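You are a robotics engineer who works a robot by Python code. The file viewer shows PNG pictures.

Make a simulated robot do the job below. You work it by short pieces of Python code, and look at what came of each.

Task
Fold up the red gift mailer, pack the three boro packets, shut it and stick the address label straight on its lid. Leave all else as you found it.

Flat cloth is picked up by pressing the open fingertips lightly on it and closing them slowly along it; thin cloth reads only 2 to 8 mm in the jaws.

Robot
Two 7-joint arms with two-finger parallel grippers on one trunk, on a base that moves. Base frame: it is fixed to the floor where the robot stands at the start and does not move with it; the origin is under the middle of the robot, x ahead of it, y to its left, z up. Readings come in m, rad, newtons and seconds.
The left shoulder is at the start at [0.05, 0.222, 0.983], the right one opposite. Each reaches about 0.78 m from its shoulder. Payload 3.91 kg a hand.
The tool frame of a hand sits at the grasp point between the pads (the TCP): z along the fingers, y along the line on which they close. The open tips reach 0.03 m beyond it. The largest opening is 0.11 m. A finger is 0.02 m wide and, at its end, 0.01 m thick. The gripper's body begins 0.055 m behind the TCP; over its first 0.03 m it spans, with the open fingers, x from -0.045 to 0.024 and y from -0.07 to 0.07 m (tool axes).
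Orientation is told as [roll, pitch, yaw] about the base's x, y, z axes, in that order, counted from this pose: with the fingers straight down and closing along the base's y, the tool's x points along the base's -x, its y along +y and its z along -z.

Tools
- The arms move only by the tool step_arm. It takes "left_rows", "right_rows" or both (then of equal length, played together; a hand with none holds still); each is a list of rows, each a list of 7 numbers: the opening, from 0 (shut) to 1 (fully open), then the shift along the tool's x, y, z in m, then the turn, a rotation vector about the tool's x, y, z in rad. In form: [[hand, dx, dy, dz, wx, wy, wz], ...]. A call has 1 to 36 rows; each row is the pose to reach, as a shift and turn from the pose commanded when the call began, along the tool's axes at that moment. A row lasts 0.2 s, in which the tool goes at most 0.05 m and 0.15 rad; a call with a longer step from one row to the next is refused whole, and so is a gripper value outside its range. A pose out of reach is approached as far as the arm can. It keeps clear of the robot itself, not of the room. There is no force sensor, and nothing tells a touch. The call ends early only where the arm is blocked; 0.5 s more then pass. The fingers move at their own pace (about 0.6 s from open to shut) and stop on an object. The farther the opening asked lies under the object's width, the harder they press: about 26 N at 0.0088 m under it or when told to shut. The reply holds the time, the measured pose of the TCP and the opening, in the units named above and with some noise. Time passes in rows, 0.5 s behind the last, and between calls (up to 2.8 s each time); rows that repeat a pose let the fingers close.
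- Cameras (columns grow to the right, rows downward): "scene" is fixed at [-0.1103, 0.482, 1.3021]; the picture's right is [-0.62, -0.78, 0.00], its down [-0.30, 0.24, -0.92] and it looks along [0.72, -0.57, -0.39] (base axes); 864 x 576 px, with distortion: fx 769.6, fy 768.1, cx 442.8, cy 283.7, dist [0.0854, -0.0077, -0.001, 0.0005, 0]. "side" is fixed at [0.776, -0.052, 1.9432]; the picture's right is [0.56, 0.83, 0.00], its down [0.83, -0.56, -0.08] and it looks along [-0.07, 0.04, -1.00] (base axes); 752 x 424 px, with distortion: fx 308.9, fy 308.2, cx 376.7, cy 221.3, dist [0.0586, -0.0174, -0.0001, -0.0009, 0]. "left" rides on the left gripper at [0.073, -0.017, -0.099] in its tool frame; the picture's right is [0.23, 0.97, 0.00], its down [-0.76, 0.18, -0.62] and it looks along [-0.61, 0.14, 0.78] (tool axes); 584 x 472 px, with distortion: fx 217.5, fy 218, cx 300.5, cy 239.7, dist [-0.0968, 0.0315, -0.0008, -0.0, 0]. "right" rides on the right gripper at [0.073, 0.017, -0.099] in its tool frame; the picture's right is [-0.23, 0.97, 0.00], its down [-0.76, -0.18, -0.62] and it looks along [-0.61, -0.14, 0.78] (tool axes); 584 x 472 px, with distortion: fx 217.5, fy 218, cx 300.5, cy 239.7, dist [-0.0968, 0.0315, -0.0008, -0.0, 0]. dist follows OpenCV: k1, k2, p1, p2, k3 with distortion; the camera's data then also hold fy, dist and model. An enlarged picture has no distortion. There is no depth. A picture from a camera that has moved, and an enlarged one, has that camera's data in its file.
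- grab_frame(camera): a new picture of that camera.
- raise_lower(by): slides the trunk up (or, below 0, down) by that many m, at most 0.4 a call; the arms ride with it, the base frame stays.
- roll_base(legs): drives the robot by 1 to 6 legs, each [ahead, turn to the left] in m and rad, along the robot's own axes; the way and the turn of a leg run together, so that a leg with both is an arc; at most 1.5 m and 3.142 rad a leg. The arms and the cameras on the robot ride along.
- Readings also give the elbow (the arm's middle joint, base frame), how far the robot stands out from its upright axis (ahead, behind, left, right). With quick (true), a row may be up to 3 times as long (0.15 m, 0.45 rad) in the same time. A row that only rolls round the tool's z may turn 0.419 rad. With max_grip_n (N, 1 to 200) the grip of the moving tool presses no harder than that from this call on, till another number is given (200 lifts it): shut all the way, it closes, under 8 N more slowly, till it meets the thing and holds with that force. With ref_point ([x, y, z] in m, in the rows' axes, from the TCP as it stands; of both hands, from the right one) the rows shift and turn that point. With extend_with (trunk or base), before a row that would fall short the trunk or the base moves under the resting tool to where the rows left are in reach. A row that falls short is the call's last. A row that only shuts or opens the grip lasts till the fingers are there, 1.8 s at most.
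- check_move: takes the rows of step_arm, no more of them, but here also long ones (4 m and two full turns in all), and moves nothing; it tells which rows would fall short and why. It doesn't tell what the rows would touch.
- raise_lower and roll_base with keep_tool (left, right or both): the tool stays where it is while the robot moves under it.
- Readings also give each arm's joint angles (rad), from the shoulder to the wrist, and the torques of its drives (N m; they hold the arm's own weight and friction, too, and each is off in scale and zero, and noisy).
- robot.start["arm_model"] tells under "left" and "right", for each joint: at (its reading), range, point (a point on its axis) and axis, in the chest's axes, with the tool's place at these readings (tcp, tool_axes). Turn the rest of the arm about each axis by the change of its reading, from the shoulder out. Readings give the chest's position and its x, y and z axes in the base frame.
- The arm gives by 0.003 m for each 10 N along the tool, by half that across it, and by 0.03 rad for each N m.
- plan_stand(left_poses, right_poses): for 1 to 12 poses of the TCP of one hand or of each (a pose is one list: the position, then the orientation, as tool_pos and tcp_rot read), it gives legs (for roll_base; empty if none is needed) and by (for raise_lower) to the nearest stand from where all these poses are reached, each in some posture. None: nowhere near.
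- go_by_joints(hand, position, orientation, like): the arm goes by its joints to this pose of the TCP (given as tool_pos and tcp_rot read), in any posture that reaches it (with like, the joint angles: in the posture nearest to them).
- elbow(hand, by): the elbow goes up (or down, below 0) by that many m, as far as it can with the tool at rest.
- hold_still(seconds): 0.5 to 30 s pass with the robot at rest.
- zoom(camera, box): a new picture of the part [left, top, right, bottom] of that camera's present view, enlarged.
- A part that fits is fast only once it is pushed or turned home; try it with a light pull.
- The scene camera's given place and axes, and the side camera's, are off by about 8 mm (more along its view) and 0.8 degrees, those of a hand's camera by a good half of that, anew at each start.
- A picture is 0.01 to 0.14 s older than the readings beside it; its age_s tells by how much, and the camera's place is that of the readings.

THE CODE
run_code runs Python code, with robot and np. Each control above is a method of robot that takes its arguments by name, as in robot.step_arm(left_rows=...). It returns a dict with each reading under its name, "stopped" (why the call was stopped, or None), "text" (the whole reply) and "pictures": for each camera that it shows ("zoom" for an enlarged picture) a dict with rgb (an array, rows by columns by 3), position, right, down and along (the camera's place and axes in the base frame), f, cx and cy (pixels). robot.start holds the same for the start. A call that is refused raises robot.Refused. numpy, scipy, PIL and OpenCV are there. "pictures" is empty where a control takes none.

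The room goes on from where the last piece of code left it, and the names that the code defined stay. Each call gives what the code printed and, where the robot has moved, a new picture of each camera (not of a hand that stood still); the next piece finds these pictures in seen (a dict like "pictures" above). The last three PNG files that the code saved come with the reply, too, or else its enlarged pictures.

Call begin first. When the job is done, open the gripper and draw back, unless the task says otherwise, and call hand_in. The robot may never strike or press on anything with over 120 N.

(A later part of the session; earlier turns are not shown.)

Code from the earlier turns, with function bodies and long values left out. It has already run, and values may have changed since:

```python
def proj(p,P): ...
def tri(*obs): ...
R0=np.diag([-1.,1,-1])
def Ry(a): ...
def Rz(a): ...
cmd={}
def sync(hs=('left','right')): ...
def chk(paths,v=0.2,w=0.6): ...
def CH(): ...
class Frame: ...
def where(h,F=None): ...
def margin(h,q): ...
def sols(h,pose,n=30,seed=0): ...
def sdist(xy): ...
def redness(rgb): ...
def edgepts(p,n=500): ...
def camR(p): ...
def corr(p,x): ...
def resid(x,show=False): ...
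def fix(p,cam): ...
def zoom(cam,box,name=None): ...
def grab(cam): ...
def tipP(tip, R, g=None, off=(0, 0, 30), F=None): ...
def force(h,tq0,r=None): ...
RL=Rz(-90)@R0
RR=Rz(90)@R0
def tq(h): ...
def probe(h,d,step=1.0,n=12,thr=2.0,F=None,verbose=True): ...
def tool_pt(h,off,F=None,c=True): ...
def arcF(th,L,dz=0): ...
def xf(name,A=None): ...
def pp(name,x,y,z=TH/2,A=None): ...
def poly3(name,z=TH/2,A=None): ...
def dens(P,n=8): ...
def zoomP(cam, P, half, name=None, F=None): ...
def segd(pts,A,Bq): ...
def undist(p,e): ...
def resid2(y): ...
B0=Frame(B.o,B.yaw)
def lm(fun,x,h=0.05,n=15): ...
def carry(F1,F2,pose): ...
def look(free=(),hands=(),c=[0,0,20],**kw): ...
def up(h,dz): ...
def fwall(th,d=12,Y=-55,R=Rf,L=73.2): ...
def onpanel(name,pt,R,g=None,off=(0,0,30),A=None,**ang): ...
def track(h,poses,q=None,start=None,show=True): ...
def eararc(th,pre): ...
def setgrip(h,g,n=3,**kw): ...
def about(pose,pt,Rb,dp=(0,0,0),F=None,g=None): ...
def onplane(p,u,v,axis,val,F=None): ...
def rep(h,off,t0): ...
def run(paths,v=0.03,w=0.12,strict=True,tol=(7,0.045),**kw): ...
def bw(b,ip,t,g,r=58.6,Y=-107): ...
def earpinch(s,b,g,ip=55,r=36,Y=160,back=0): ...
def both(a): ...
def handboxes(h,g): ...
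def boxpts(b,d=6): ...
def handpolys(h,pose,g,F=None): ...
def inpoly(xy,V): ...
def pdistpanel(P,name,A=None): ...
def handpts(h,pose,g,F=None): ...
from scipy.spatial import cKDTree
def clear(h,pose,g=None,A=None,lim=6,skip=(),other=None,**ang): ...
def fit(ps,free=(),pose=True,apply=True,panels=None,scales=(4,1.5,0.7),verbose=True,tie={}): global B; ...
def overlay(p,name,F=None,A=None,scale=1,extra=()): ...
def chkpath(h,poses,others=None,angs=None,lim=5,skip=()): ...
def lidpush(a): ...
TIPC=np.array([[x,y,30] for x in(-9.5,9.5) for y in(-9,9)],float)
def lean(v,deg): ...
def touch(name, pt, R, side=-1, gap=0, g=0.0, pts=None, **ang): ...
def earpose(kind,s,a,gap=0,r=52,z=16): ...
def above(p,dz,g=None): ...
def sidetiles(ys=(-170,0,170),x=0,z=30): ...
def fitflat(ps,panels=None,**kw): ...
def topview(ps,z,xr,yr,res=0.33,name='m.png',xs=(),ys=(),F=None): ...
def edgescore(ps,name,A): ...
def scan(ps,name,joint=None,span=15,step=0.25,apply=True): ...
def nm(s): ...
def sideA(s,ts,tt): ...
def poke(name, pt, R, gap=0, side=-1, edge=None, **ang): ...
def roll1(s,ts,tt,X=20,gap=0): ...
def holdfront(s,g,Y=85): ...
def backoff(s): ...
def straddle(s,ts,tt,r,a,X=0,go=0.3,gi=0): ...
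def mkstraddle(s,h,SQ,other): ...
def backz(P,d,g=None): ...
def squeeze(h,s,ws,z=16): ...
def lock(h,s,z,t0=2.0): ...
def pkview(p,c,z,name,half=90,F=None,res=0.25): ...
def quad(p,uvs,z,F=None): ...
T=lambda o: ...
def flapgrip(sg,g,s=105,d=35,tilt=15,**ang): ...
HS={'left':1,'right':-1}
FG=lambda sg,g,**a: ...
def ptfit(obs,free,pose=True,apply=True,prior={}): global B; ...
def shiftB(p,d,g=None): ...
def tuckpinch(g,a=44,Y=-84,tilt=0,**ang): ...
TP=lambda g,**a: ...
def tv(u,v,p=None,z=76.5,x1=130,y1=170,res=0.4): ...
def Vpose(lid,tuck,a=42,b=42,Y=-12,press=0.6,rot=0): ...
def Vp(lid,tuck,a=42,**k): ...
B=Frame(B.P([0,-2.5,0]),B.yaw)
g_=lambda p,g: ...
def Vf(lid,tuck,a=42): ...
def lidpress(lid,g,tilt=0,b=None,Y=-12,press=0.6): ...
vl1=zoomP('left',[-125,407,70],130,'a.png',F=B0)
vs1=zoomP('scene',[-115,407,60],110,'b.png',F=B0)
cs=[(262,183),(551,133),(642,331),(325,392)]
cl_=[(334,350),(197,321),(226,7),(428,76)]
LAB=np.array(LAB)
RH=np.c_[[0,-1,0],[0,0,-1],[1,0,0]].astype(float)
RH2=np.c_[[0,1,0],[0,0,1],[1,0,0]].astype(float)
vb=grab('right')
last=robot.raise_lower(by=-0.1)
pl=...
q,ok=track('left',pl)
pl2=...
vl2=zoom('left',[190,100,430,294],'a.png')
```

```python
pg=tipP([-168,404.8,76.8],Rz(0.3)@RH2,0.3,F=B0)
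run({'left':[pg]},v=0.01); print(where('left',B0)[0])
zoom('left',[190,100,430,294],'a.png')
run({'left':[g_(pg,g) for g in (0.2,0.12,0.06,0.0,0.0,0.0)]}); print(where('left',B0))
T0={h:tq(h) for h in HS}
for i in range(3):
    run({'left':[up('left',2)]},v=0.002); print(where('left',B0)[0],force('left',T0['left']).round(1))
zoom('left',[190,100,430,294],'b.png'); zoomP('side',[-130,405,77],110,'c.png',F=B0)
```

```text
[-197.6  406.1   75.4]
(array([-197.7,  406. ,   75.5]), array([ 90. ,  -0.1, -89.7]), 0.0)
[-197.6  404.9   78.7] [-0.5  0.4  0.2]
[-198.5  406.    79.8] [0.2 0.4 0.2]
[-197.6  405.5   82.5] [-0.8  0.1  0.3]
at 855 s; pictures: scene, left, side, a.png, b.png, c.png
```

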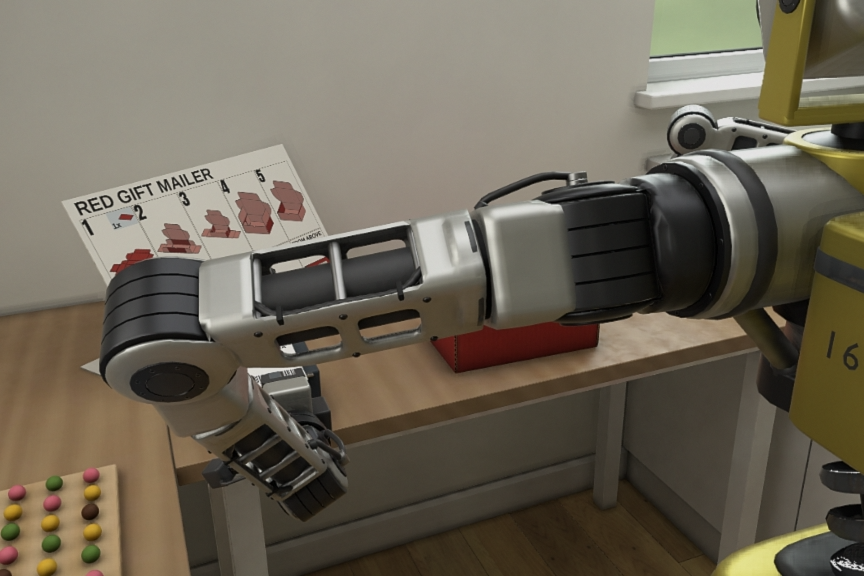

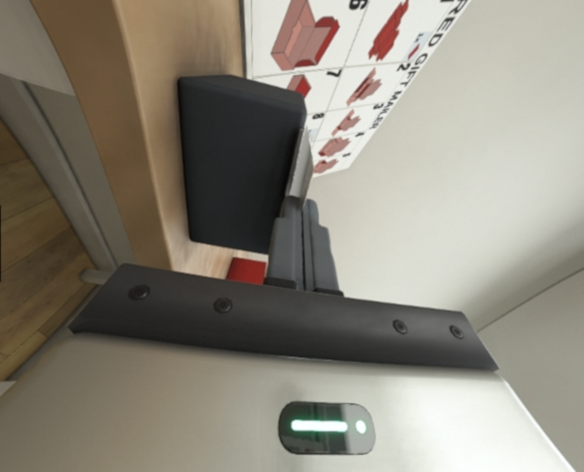

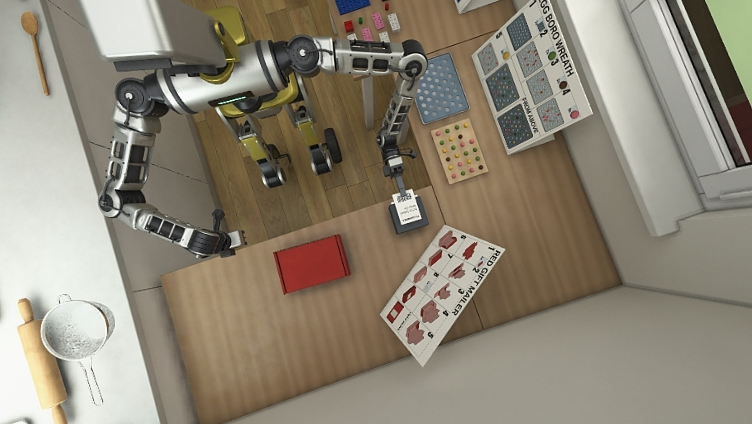

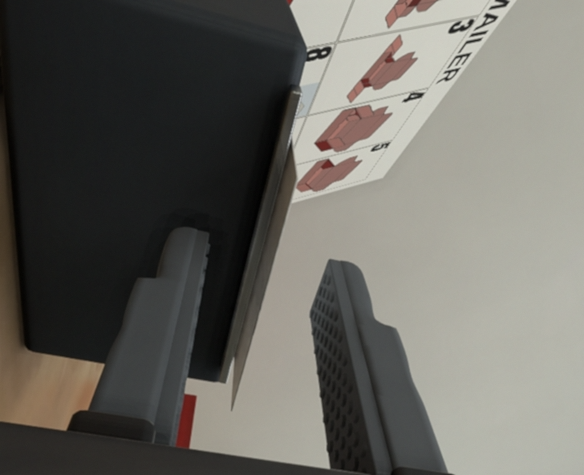

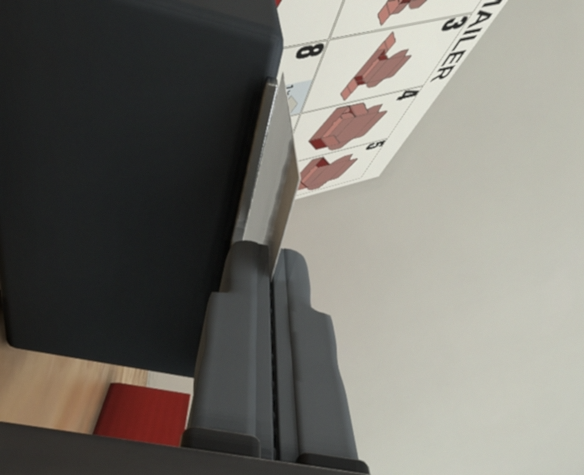

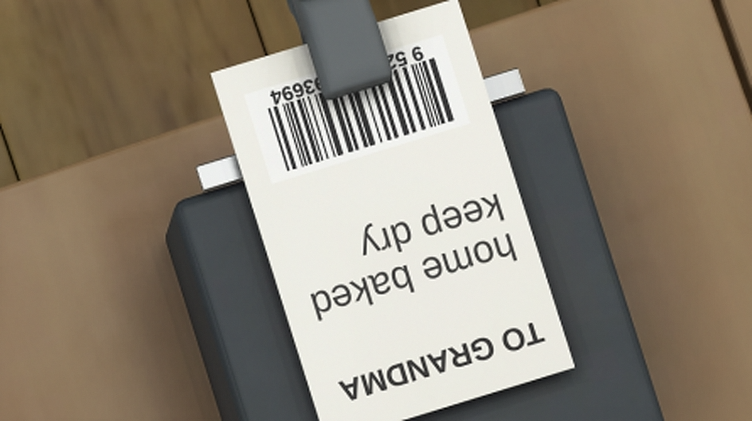

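```python
run({'left':[up('left',10)]},v=0.003); print(force('left',T0['left']).round(1))
zoom('left',[190,60,430,254],'a.png')
run({'left':[up('left',22)]},v=0.005); print(where('left',B0)[0],force('left',T0['left']).round(1))
vl3=zoom('left',[190,60,430,254],'b.png'); zt=zoomP('side',[-125,405,100],140,'c.png',F=B0)
```

```text
[0.2 0.7 0. ]
[-197.   406.5  113.9] [-0.   0.1 -0.3]
at 857 s; pictures: scene, left, side, a.png, b.png, c.png
```

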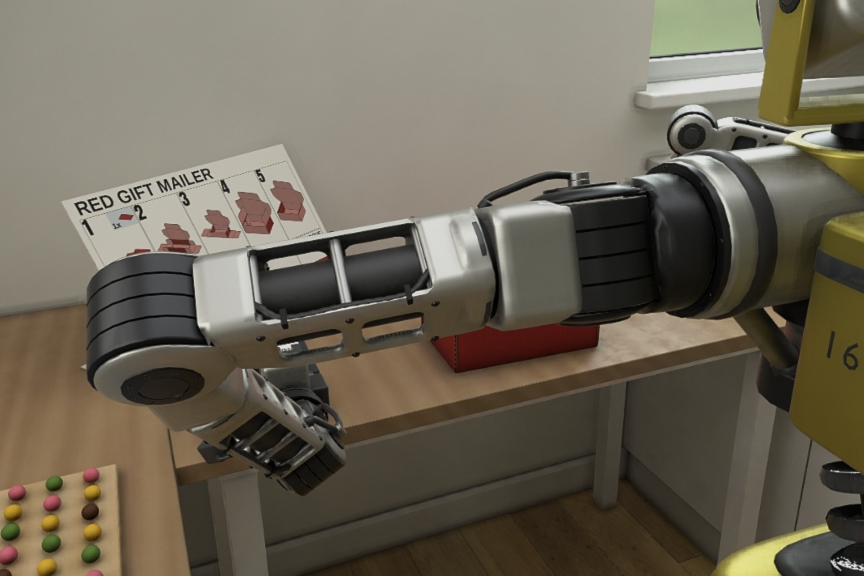

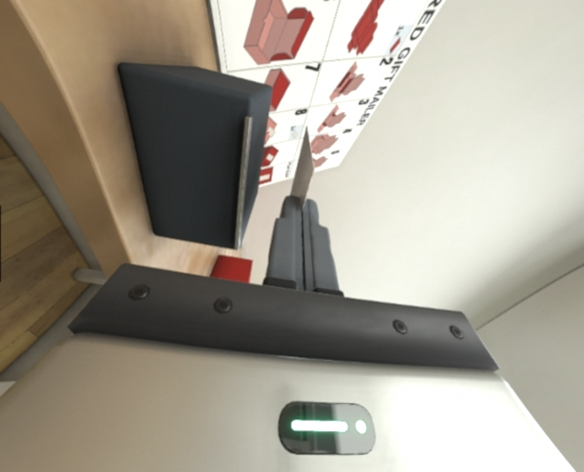

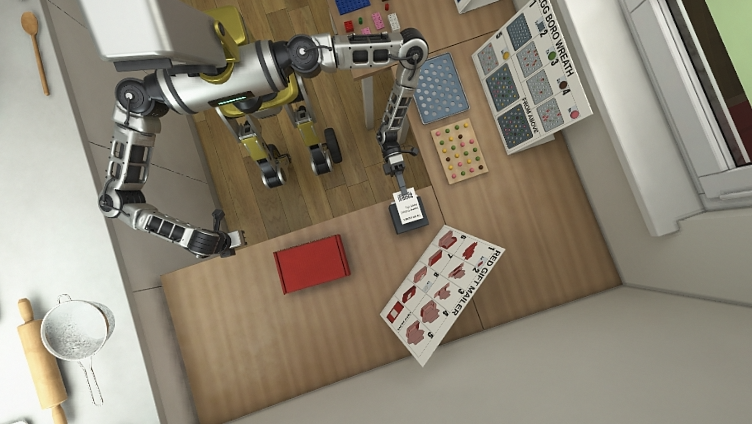

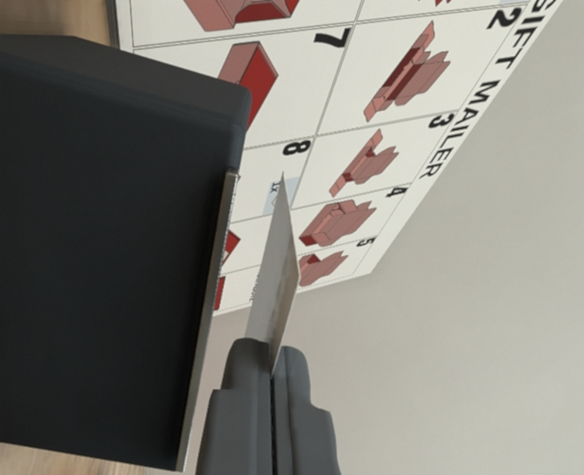

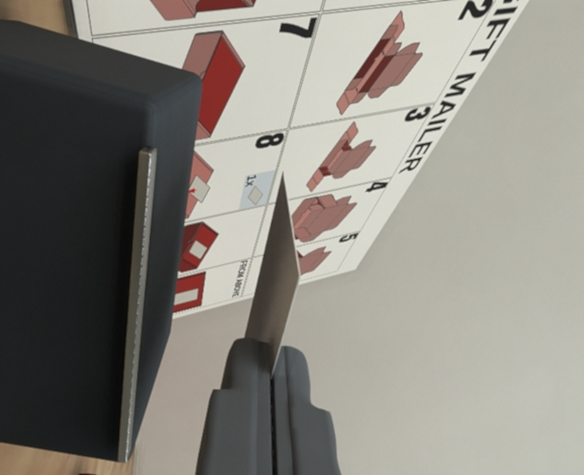

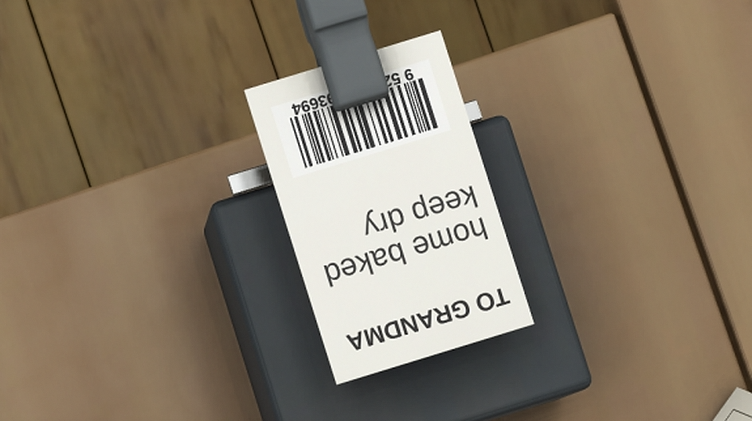

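```python
B=Frame(B.P([-2,2.2,0]),B.yaw-0.4)
LFAR=126.4
def labpose(far,al=10,yaw=0,g=0.0): return tipP(far,Rz(yaw)@Ry(al)@RH2,g,off=(0,0,LFAR))
pl=[tipP([-168,405,135],RH2,0.0,F=B0),tipP([-140,220,135],RH2,0.0,F=B0),labpose([56,0,110]),labpose([56,0,84])]
chkpath('left',pl,lim=6); t=chk({'left':pl}); print(t); assert t.startswith('every')
run({'left':pl[:3]},v=0.03); run({'left':pl[3:]},v=0.01); print(where('left')[0],last['left_joint angles'])
zt=zoomP('side',[0,0,80],200,None); topview(zt,76.5,(-110,110),(-140,140),res=0.3,name='a.png',xs=(-77.55,77.55),ys=(-119.4,119.4));
topview(zt,90,(-110,110),(-140,140),res=0.3,name='b.png',xs=(-57,57),ys=(-38,38));
```

```text
every row is in reach
[-67.8   1.8 104.6] [1.119, 0.318, -1.817, 1.677, -0.351, -1.435, 0.293]
at 862 s; pictures: scene, left, side, a.png, b.png
```

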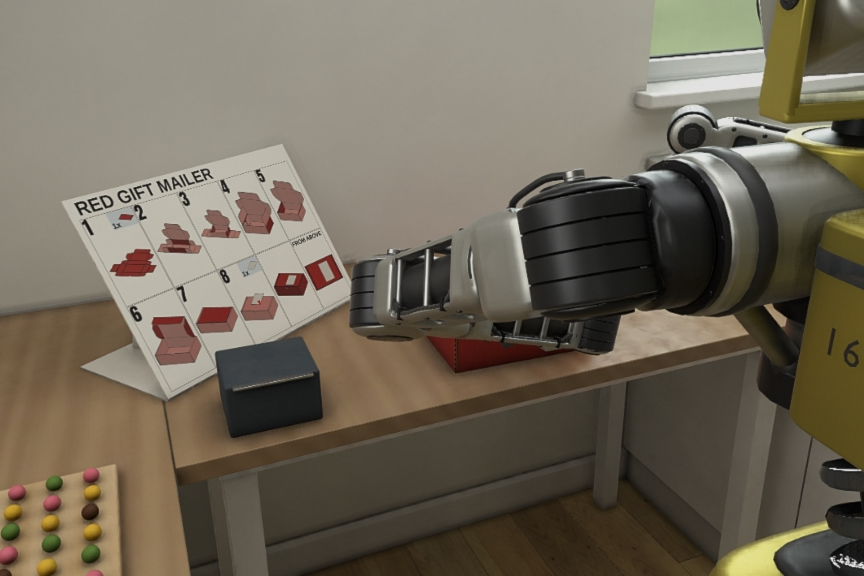

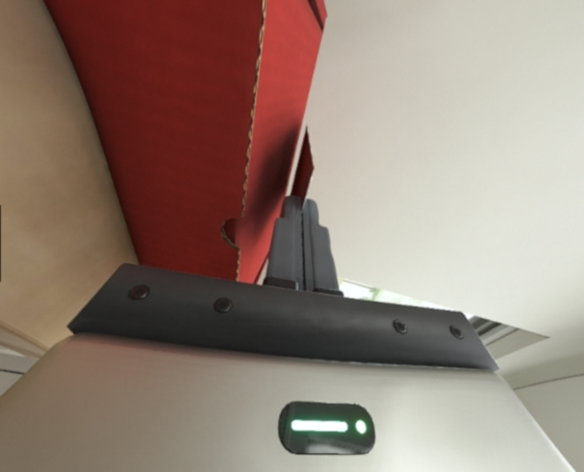

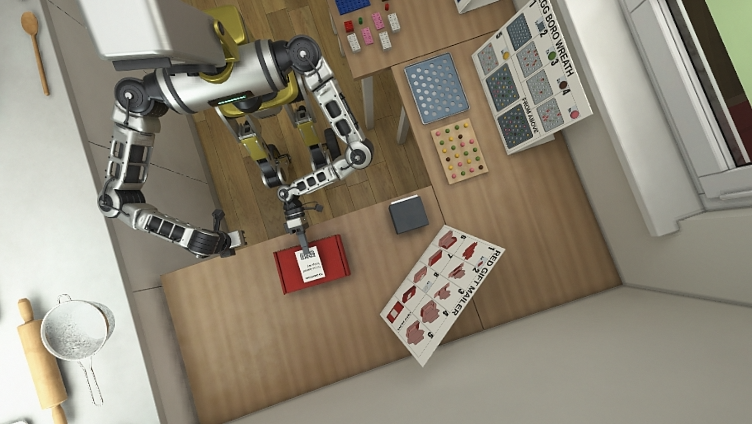

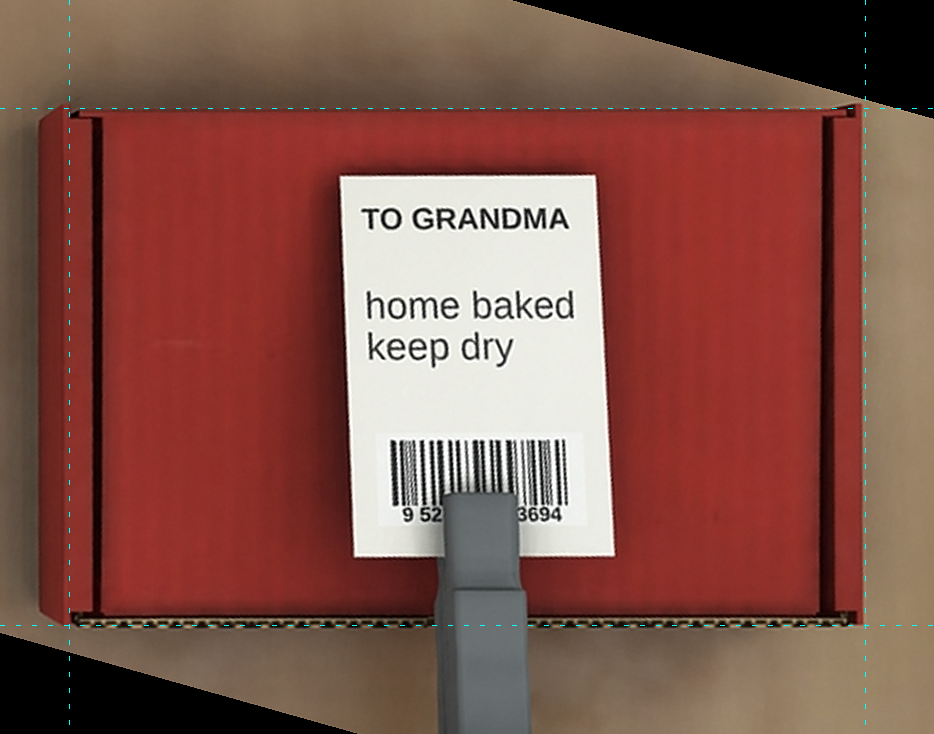

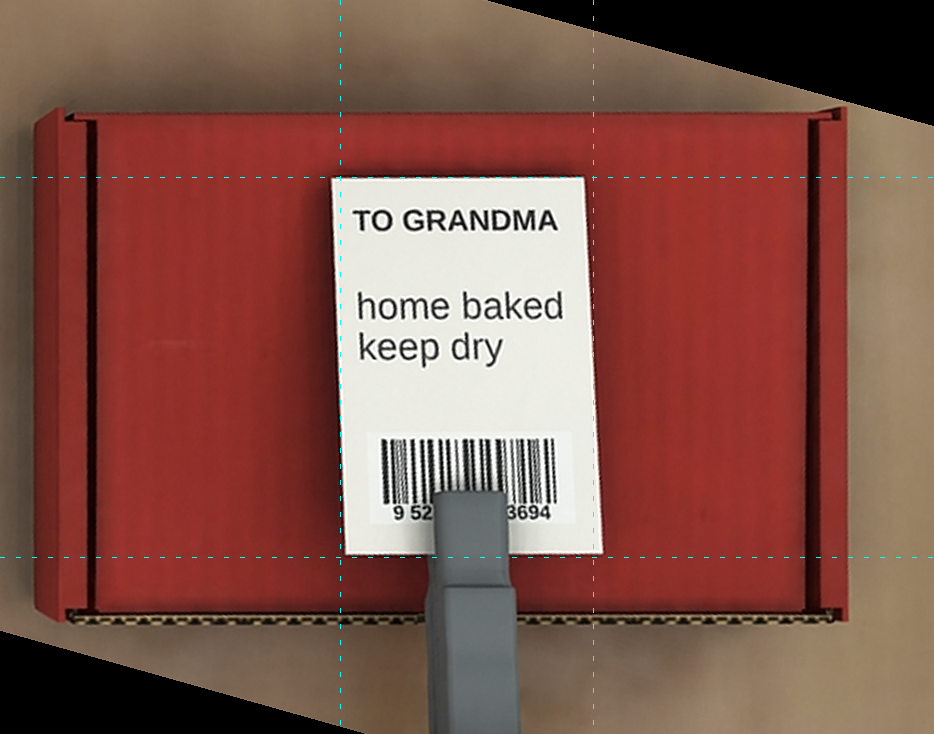

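```python
FAR=np.array([57.3,0.0,75.6])
def pinpose(pt,R,n,gap=0):
    d=(TIPC-[0,0,30])@R.T@n; c=TIPC[d.argmin()]
    return tipP(np.array(pt,float)+np.array(n)*gap,R,0.0,off=c)
nL=Ry(10)@np.array([0,0,1.]); uL=Ry(10)@np.array([1.,0,0])
pinpt=np.array([58.4,1.3,75.8])-6*uL
lp=labpose(FAR)
for az,ti in ((30,40),(40,40),(45,45),(35,35)):
    Rp_=Rz(az)@Ry(-ti)@RR
    pp_=pinpose(pinpt,Rp_,nL); HL=np.concatenate(list(handpts('left',lp,0.06).values())); HR=np.concatenate(list(handpts('right',pp_,0).values()))
    print(az,ti,round(cKDTree(HL).query(HR)[0].min(),1),[c for c in clear('right',pp_,lim=10) if c[0][:3]!='tip'],chk({'right':[above(pp_,40),pp_]})); track('right',[above(pp_,40),pp_])
```

```text
30 40 22.3 [] every row is in reach
True [ 1.37  0.18 -1.47  1.05  1.08 -0.88 -1.11] m 0.58 elbow [-259. -282.  308.]
True [ 1.31  0.16 -1.5   1.    1.05 -0.81 -1.11] m 0.56 elbow [-262. -276.  289.]
40 40 33.0 [] every row is in reach
True [ 1.35  0.19 -1.41  0.99  1.25 -0.85 -1.44] m 0.59 elbow [-260. -284.  303.]
True [ 1.29  0.16 -1.43  0.93  1.23 -0.78 -1.47] m 0.57 elbow [-264. -277.  284.]
45 45 30.9 [] every row is in reach
True [ 1.33  0.24 -1.43  1.03  1.33 -0.74 -1.57] m 0.64 elbow [-263. -300.  297.]
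True [ 1.26  0.22 -1.44  0.96  1.32 -0.67 -1.62] m 0.62 elbow [-267. -292.  278.]
35 35 31.5 [] every row is in reach
True [ 1.37  0.12 -1.4   0.91  1.21 -0.96 -1.36] m 0.52 elbow [-257. -264.  309.]
True [ 1.31  0.1  -1.42  0.85  1.19 -0.89 -1.38] m 0.5 elbow [-261. -258.  291.]
at 862 s; pictures: scene, side
```

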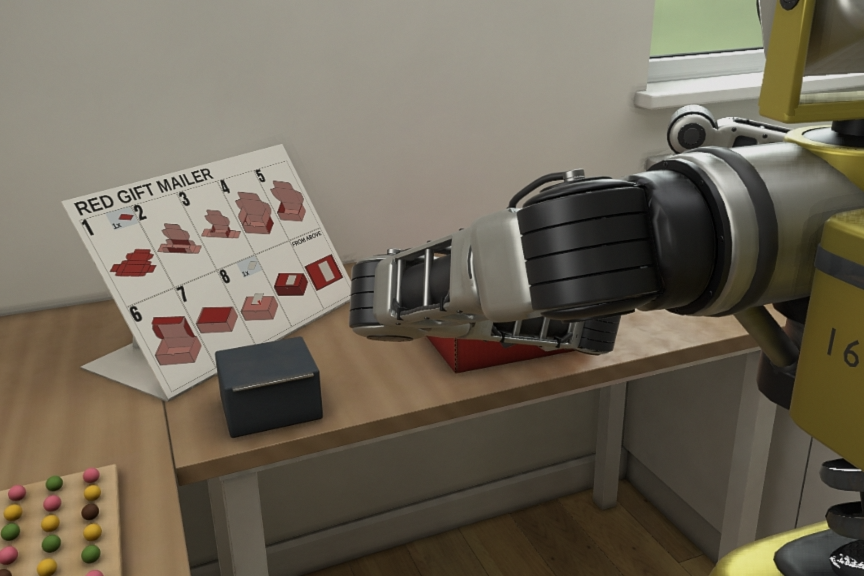

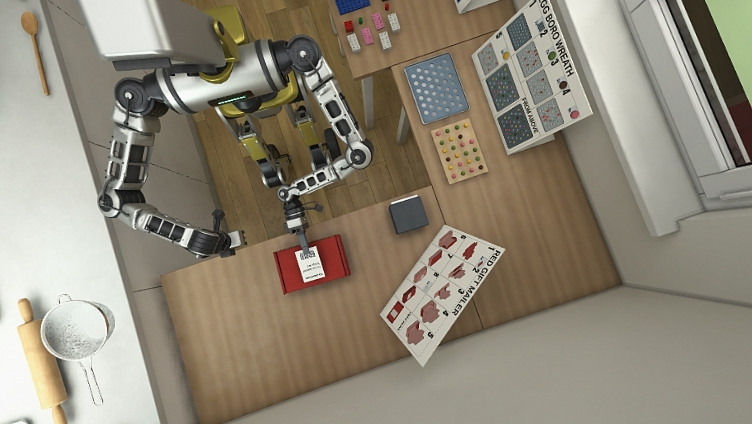

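```python
Rp_=Rz(40)@Ry(-38)@RR; pin=pinpose(pinpt,Rp_,nL)
pr=[B.pose([-60,-170,170],Rz(20)@Ry(-20)@Rz(45)@R0,0.0),shiftB(pin,[0,-70,60]),above(pin,28)]
chkpath('right',pr,others=cmd['left']+(0.0,),lim=10); t=chk({'right':pr}); print(t); assert t.startswith('every')
run({'right':pr},v=0.03,w=0.11)
run({'left':[labpose(FAR+[0,0,3.0])]},v=0.003)
print(where('left')[0],where('right'))
zR4=zoom('right',[180,100,420,294],'a.png'); zL4=zoom('left',[250,100,370,197],'b.png')
```

```text
every row is in reach
[-66.    1.7 101. ] (array([ 50. , -10.6, 133.8]), array([-37.9,   0. , 130.1]), 0.0)
at 869 s; pictures: scene, right, left, side, a.png, b.png
```

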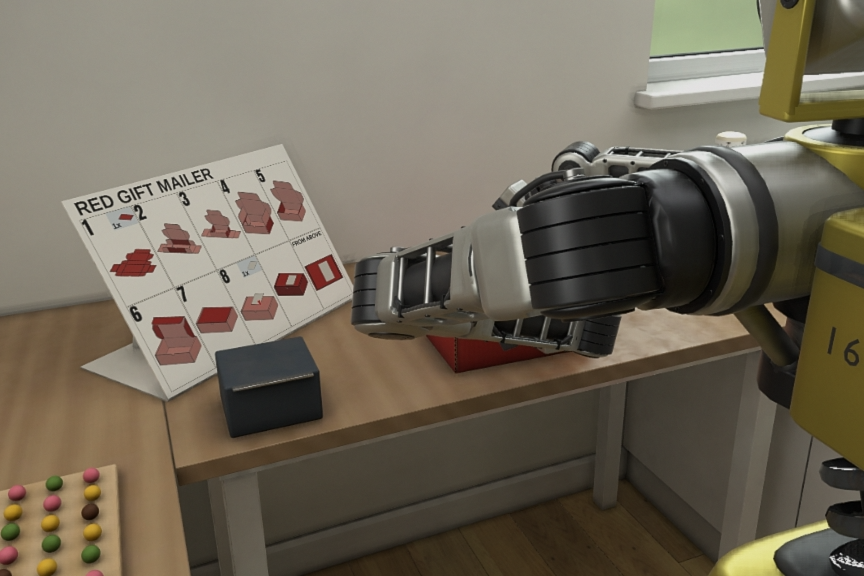

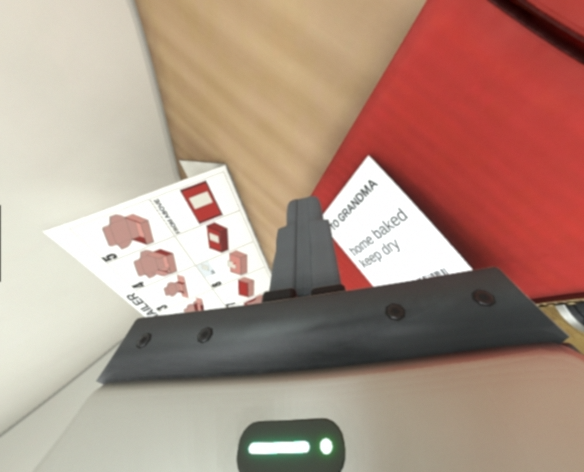

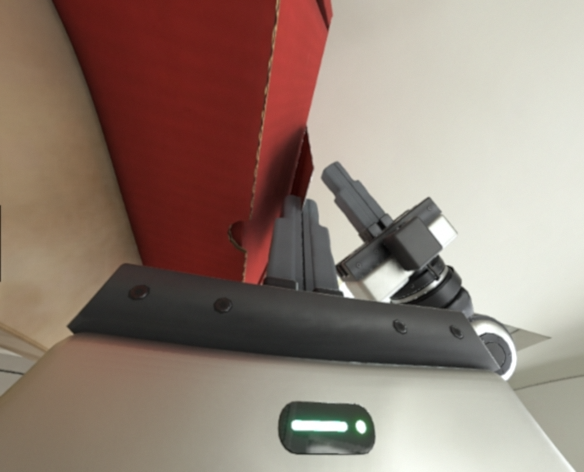

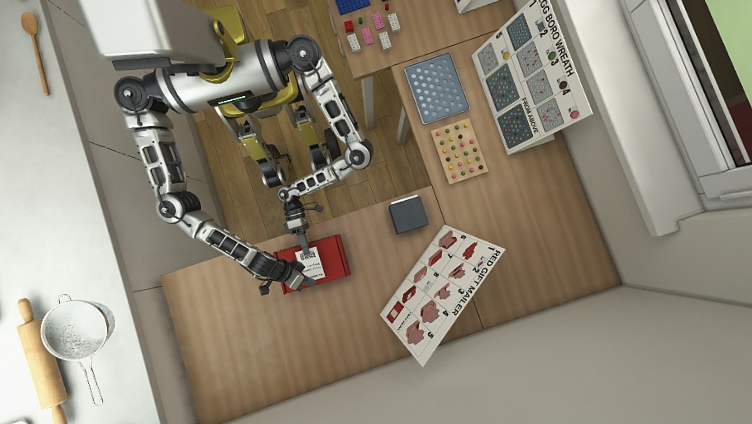

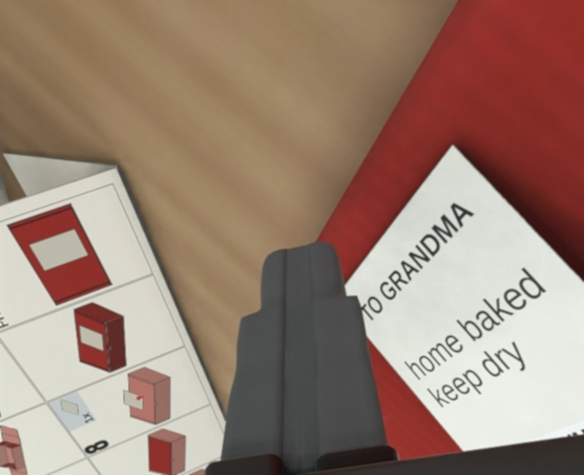

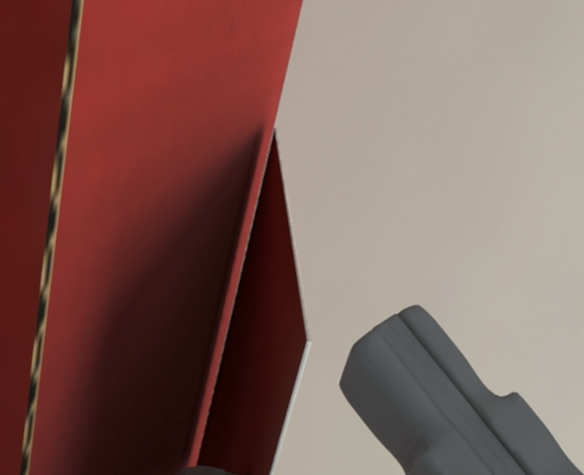

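```python
run({'left':[labpose(FAR+[0,0,1.2])]},v=0.001); zoom('left',[250,100,370,197],'a.png')
run({'left':[labpose(FAR+[0,0,0.0])]},v=0.001); zoom('left',[250,100,370,197],'b.png')
run({'right':[above(pin,5)]},v=0.008)
zR4=zoom('right',[220,130,400,275],'c.png'); print(where('left')[0],where('right'))
```

```text
[-67.2   0.4  97.1] (array([ 50.7, -11.7, 110.3]), array([-37.9,   0.1, 130.1]), 0.0)
at 871 s; pictures: scene, right, side, a.png, b.png, c.png
```

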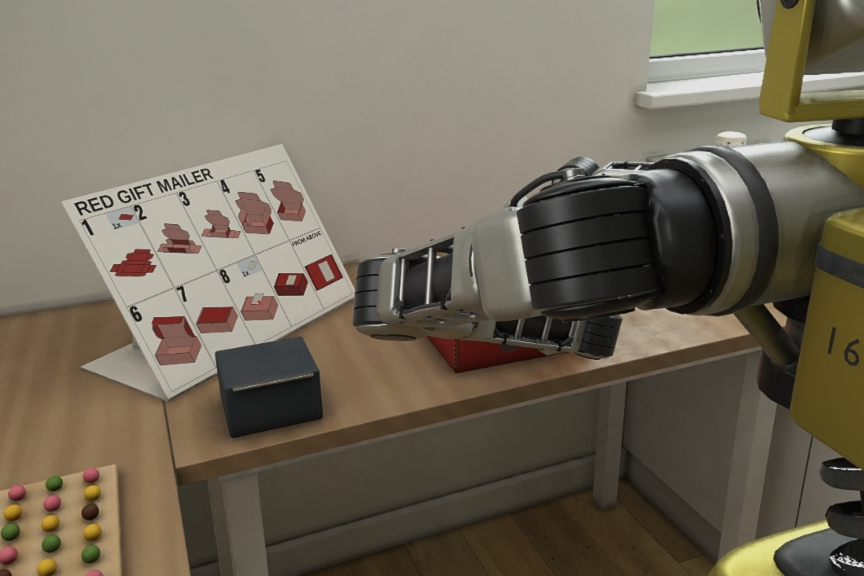

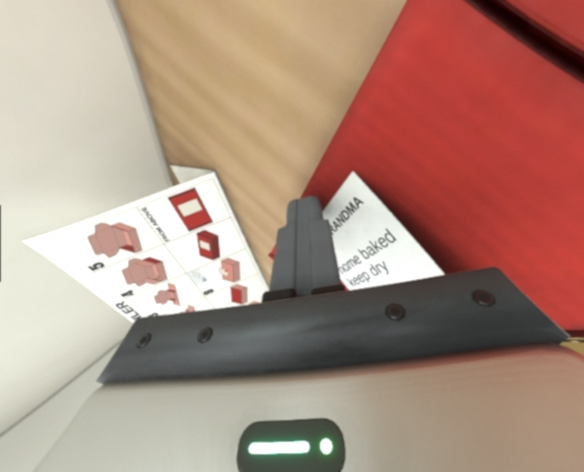

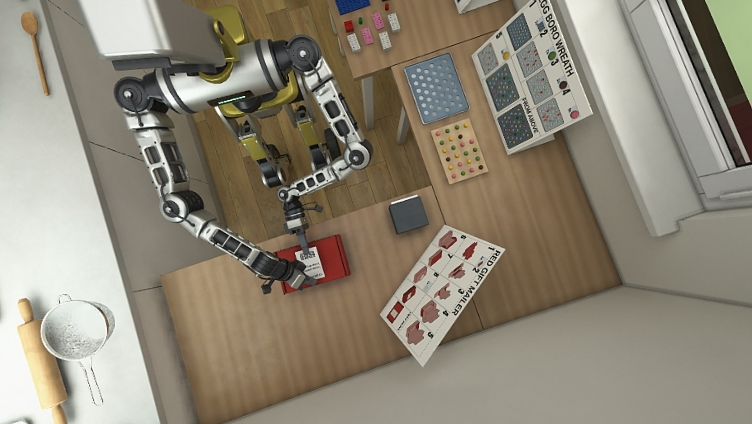

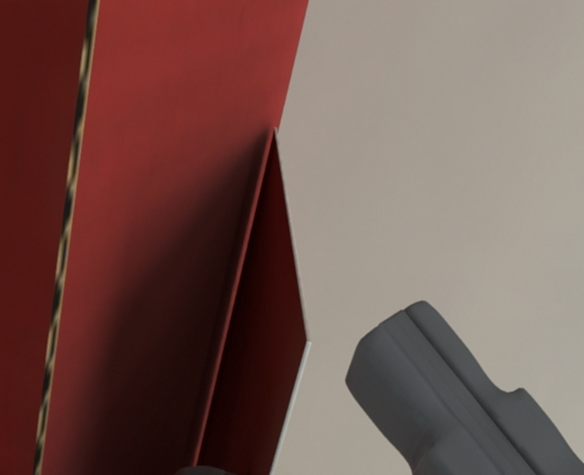

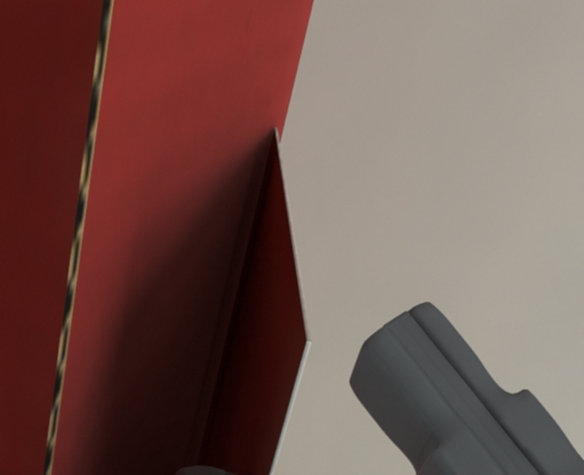

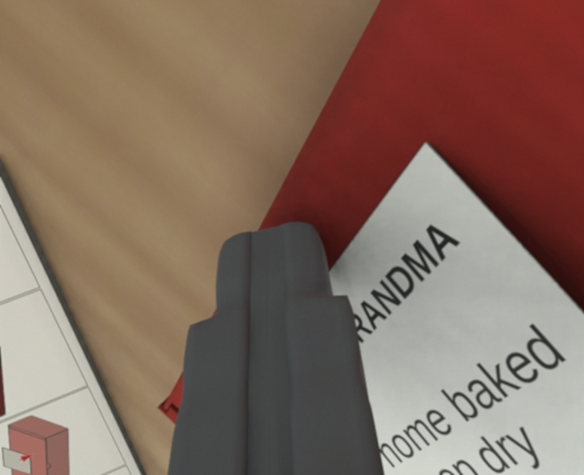

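```python
run({'right':[shiftB(pin,[-3.5,0,4.5])]},v=0.003)
t0=tq('right'); log=[]
for i in range(12):
    run({'right':[up('right',-0.7)]}); f=force('right',t0); log.append((round(float(B.inv(cmd['right'][0])[2]-B.inv(pin[0])[2]),1),f.round(1).tolist()))
    if f[2]>2.8: break
print(log); print(where('right'))
zoom('left',[250,100,370,197],'b.png'); zoom('right',[220,130,400,275],'c.png')
```

```text
[(3.8, [-0.5, -0.1, 0.2]), (3.1, [0.5, 0.4, -0.8]), (2.4, [-0.7, -0.6, 0.8]), (1.7, [0.7, 0.5, -0.5]), (1.0, [-1.0, -0.1, 1.3]), (0.3, [-1.1, -0.6, 1.8]), (-0.4, [-1.8, -0.8, 4.0])]
(array([ 48.1, -11.7, 106.3]), array([-37.9,   0. , 130.1]), 0.0)
at 875 s; pictures: scene, right, side, b.png, c.png
```

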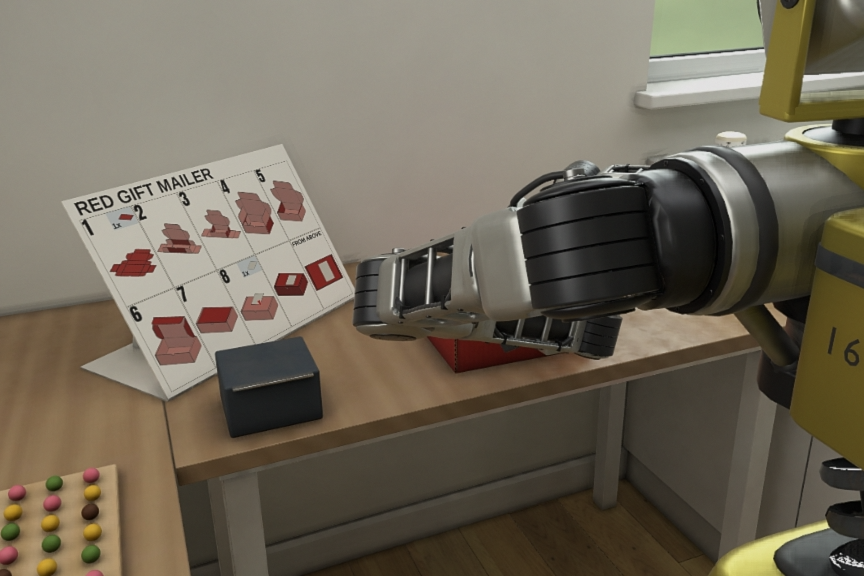

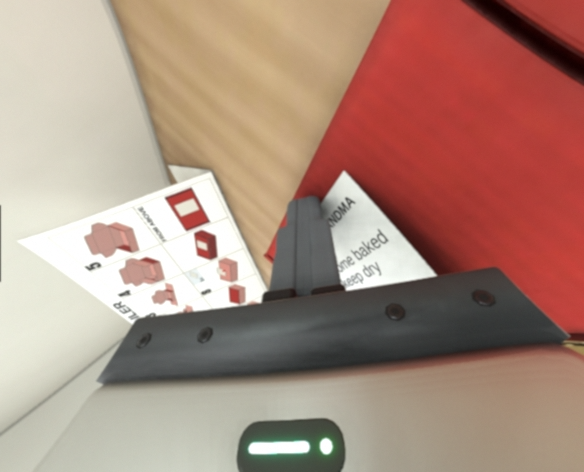

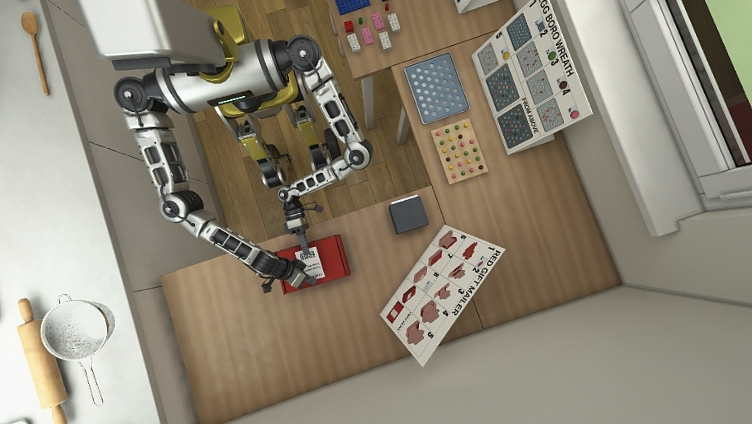

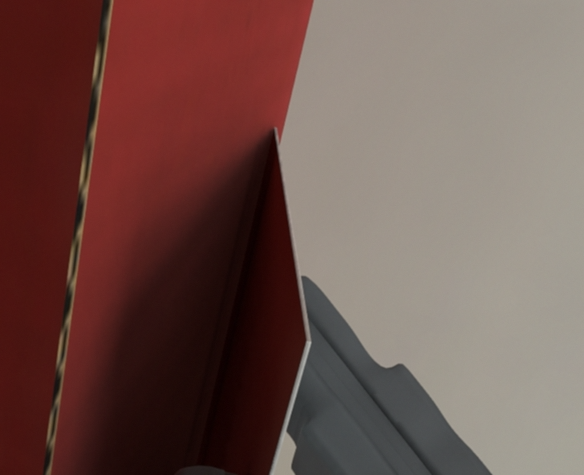

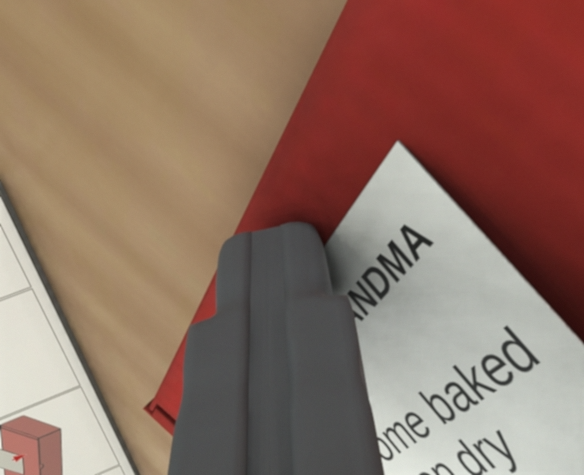

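```python
setgrip('left',0.055,4); print(last['left_width'],force('right',t0).round(1))
zoom('left',[230,100,390,230],'a.png')
run({'left':[backz(cmd['left']+(0.055,),10)]},v=0.002); print(force('right',t0).round(1))
zoom('left',[230,100,390,230],'b.png'); zoom('right',[220,130,400,275],'c.png')
```

```text
0.0059 [-0.9 -0.2  3.2]
[-1.  -0.7  3.5]
at 878 s; pictures: scene, left, side, a.png, b.png, c.png
```

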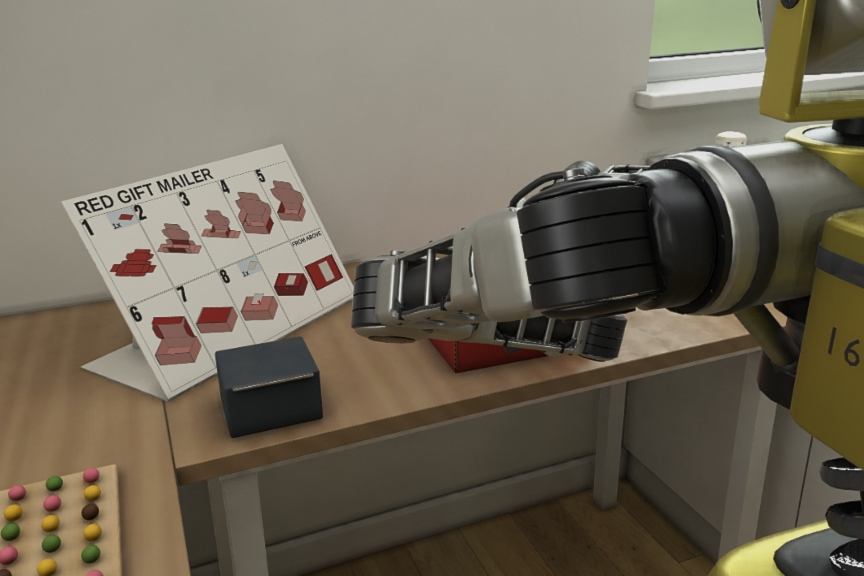

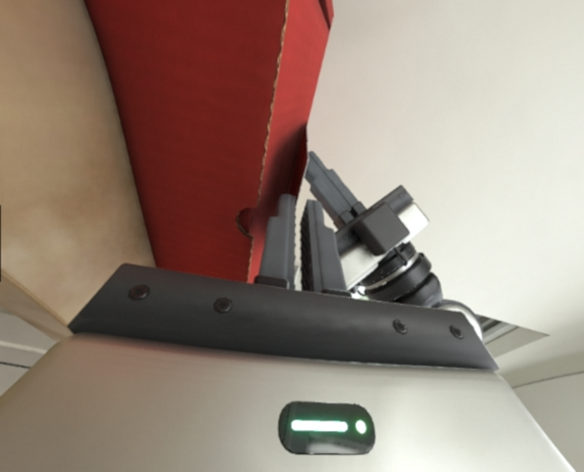

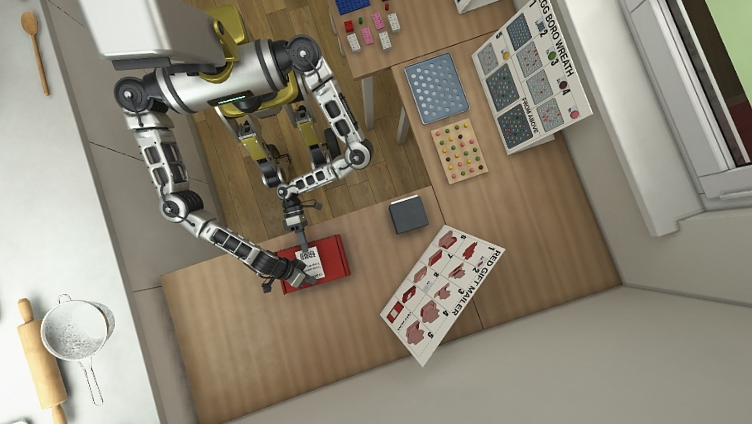

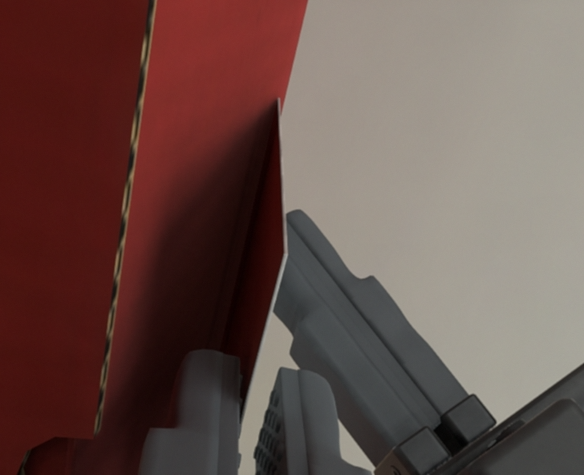

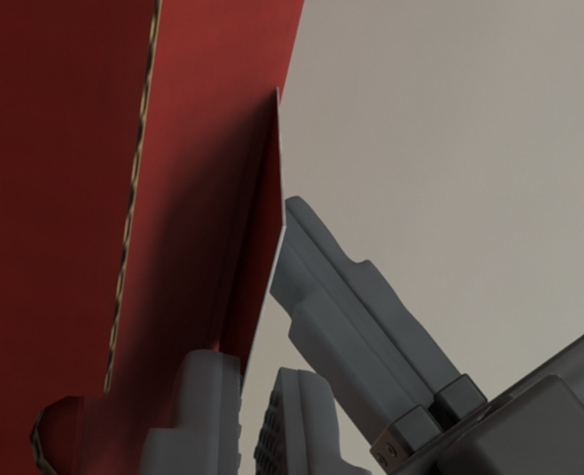

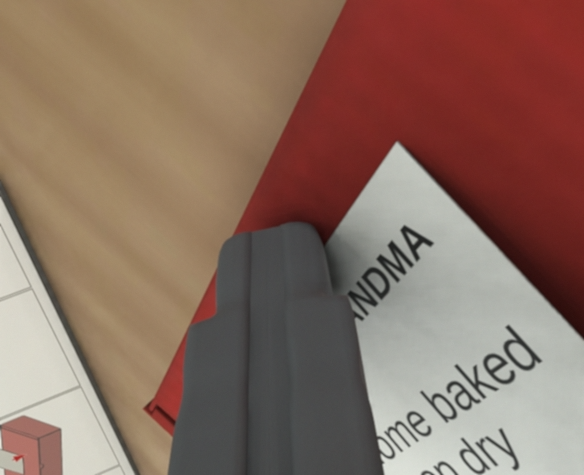

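```python
p_=shiftB(backz(cmd['left']+(0.055,),3),[0,0,-3.5]); print(clear('left',p_,lim=6))
run({'left':[p_]},v=0.0015); print(force('right',t0).round(1))
run({'left':[shiftB(p_,[-12,0,0])]},v=0.002); print(force('right',t0).round(1))
zoom('left',[230,100,390,230],'a.png')
run({'left':[backz(cmd['left']+(0.055,),40)]},v=0.01)
zoom('right',[220,130,400,275],'b.png')
zt=zoomP('side',[0,0,80],200,None); topview(zt,74,(-110,110),(-140,140),res=0.3,name='c.png');
```

```text
[('finm', 'front', 4.2)]
[-0.8 -0.3  2.7]
[-0.2 -0.3  2.2]
at 882 s; pictures: scene, left, side, a.png, b.png, c.png
```

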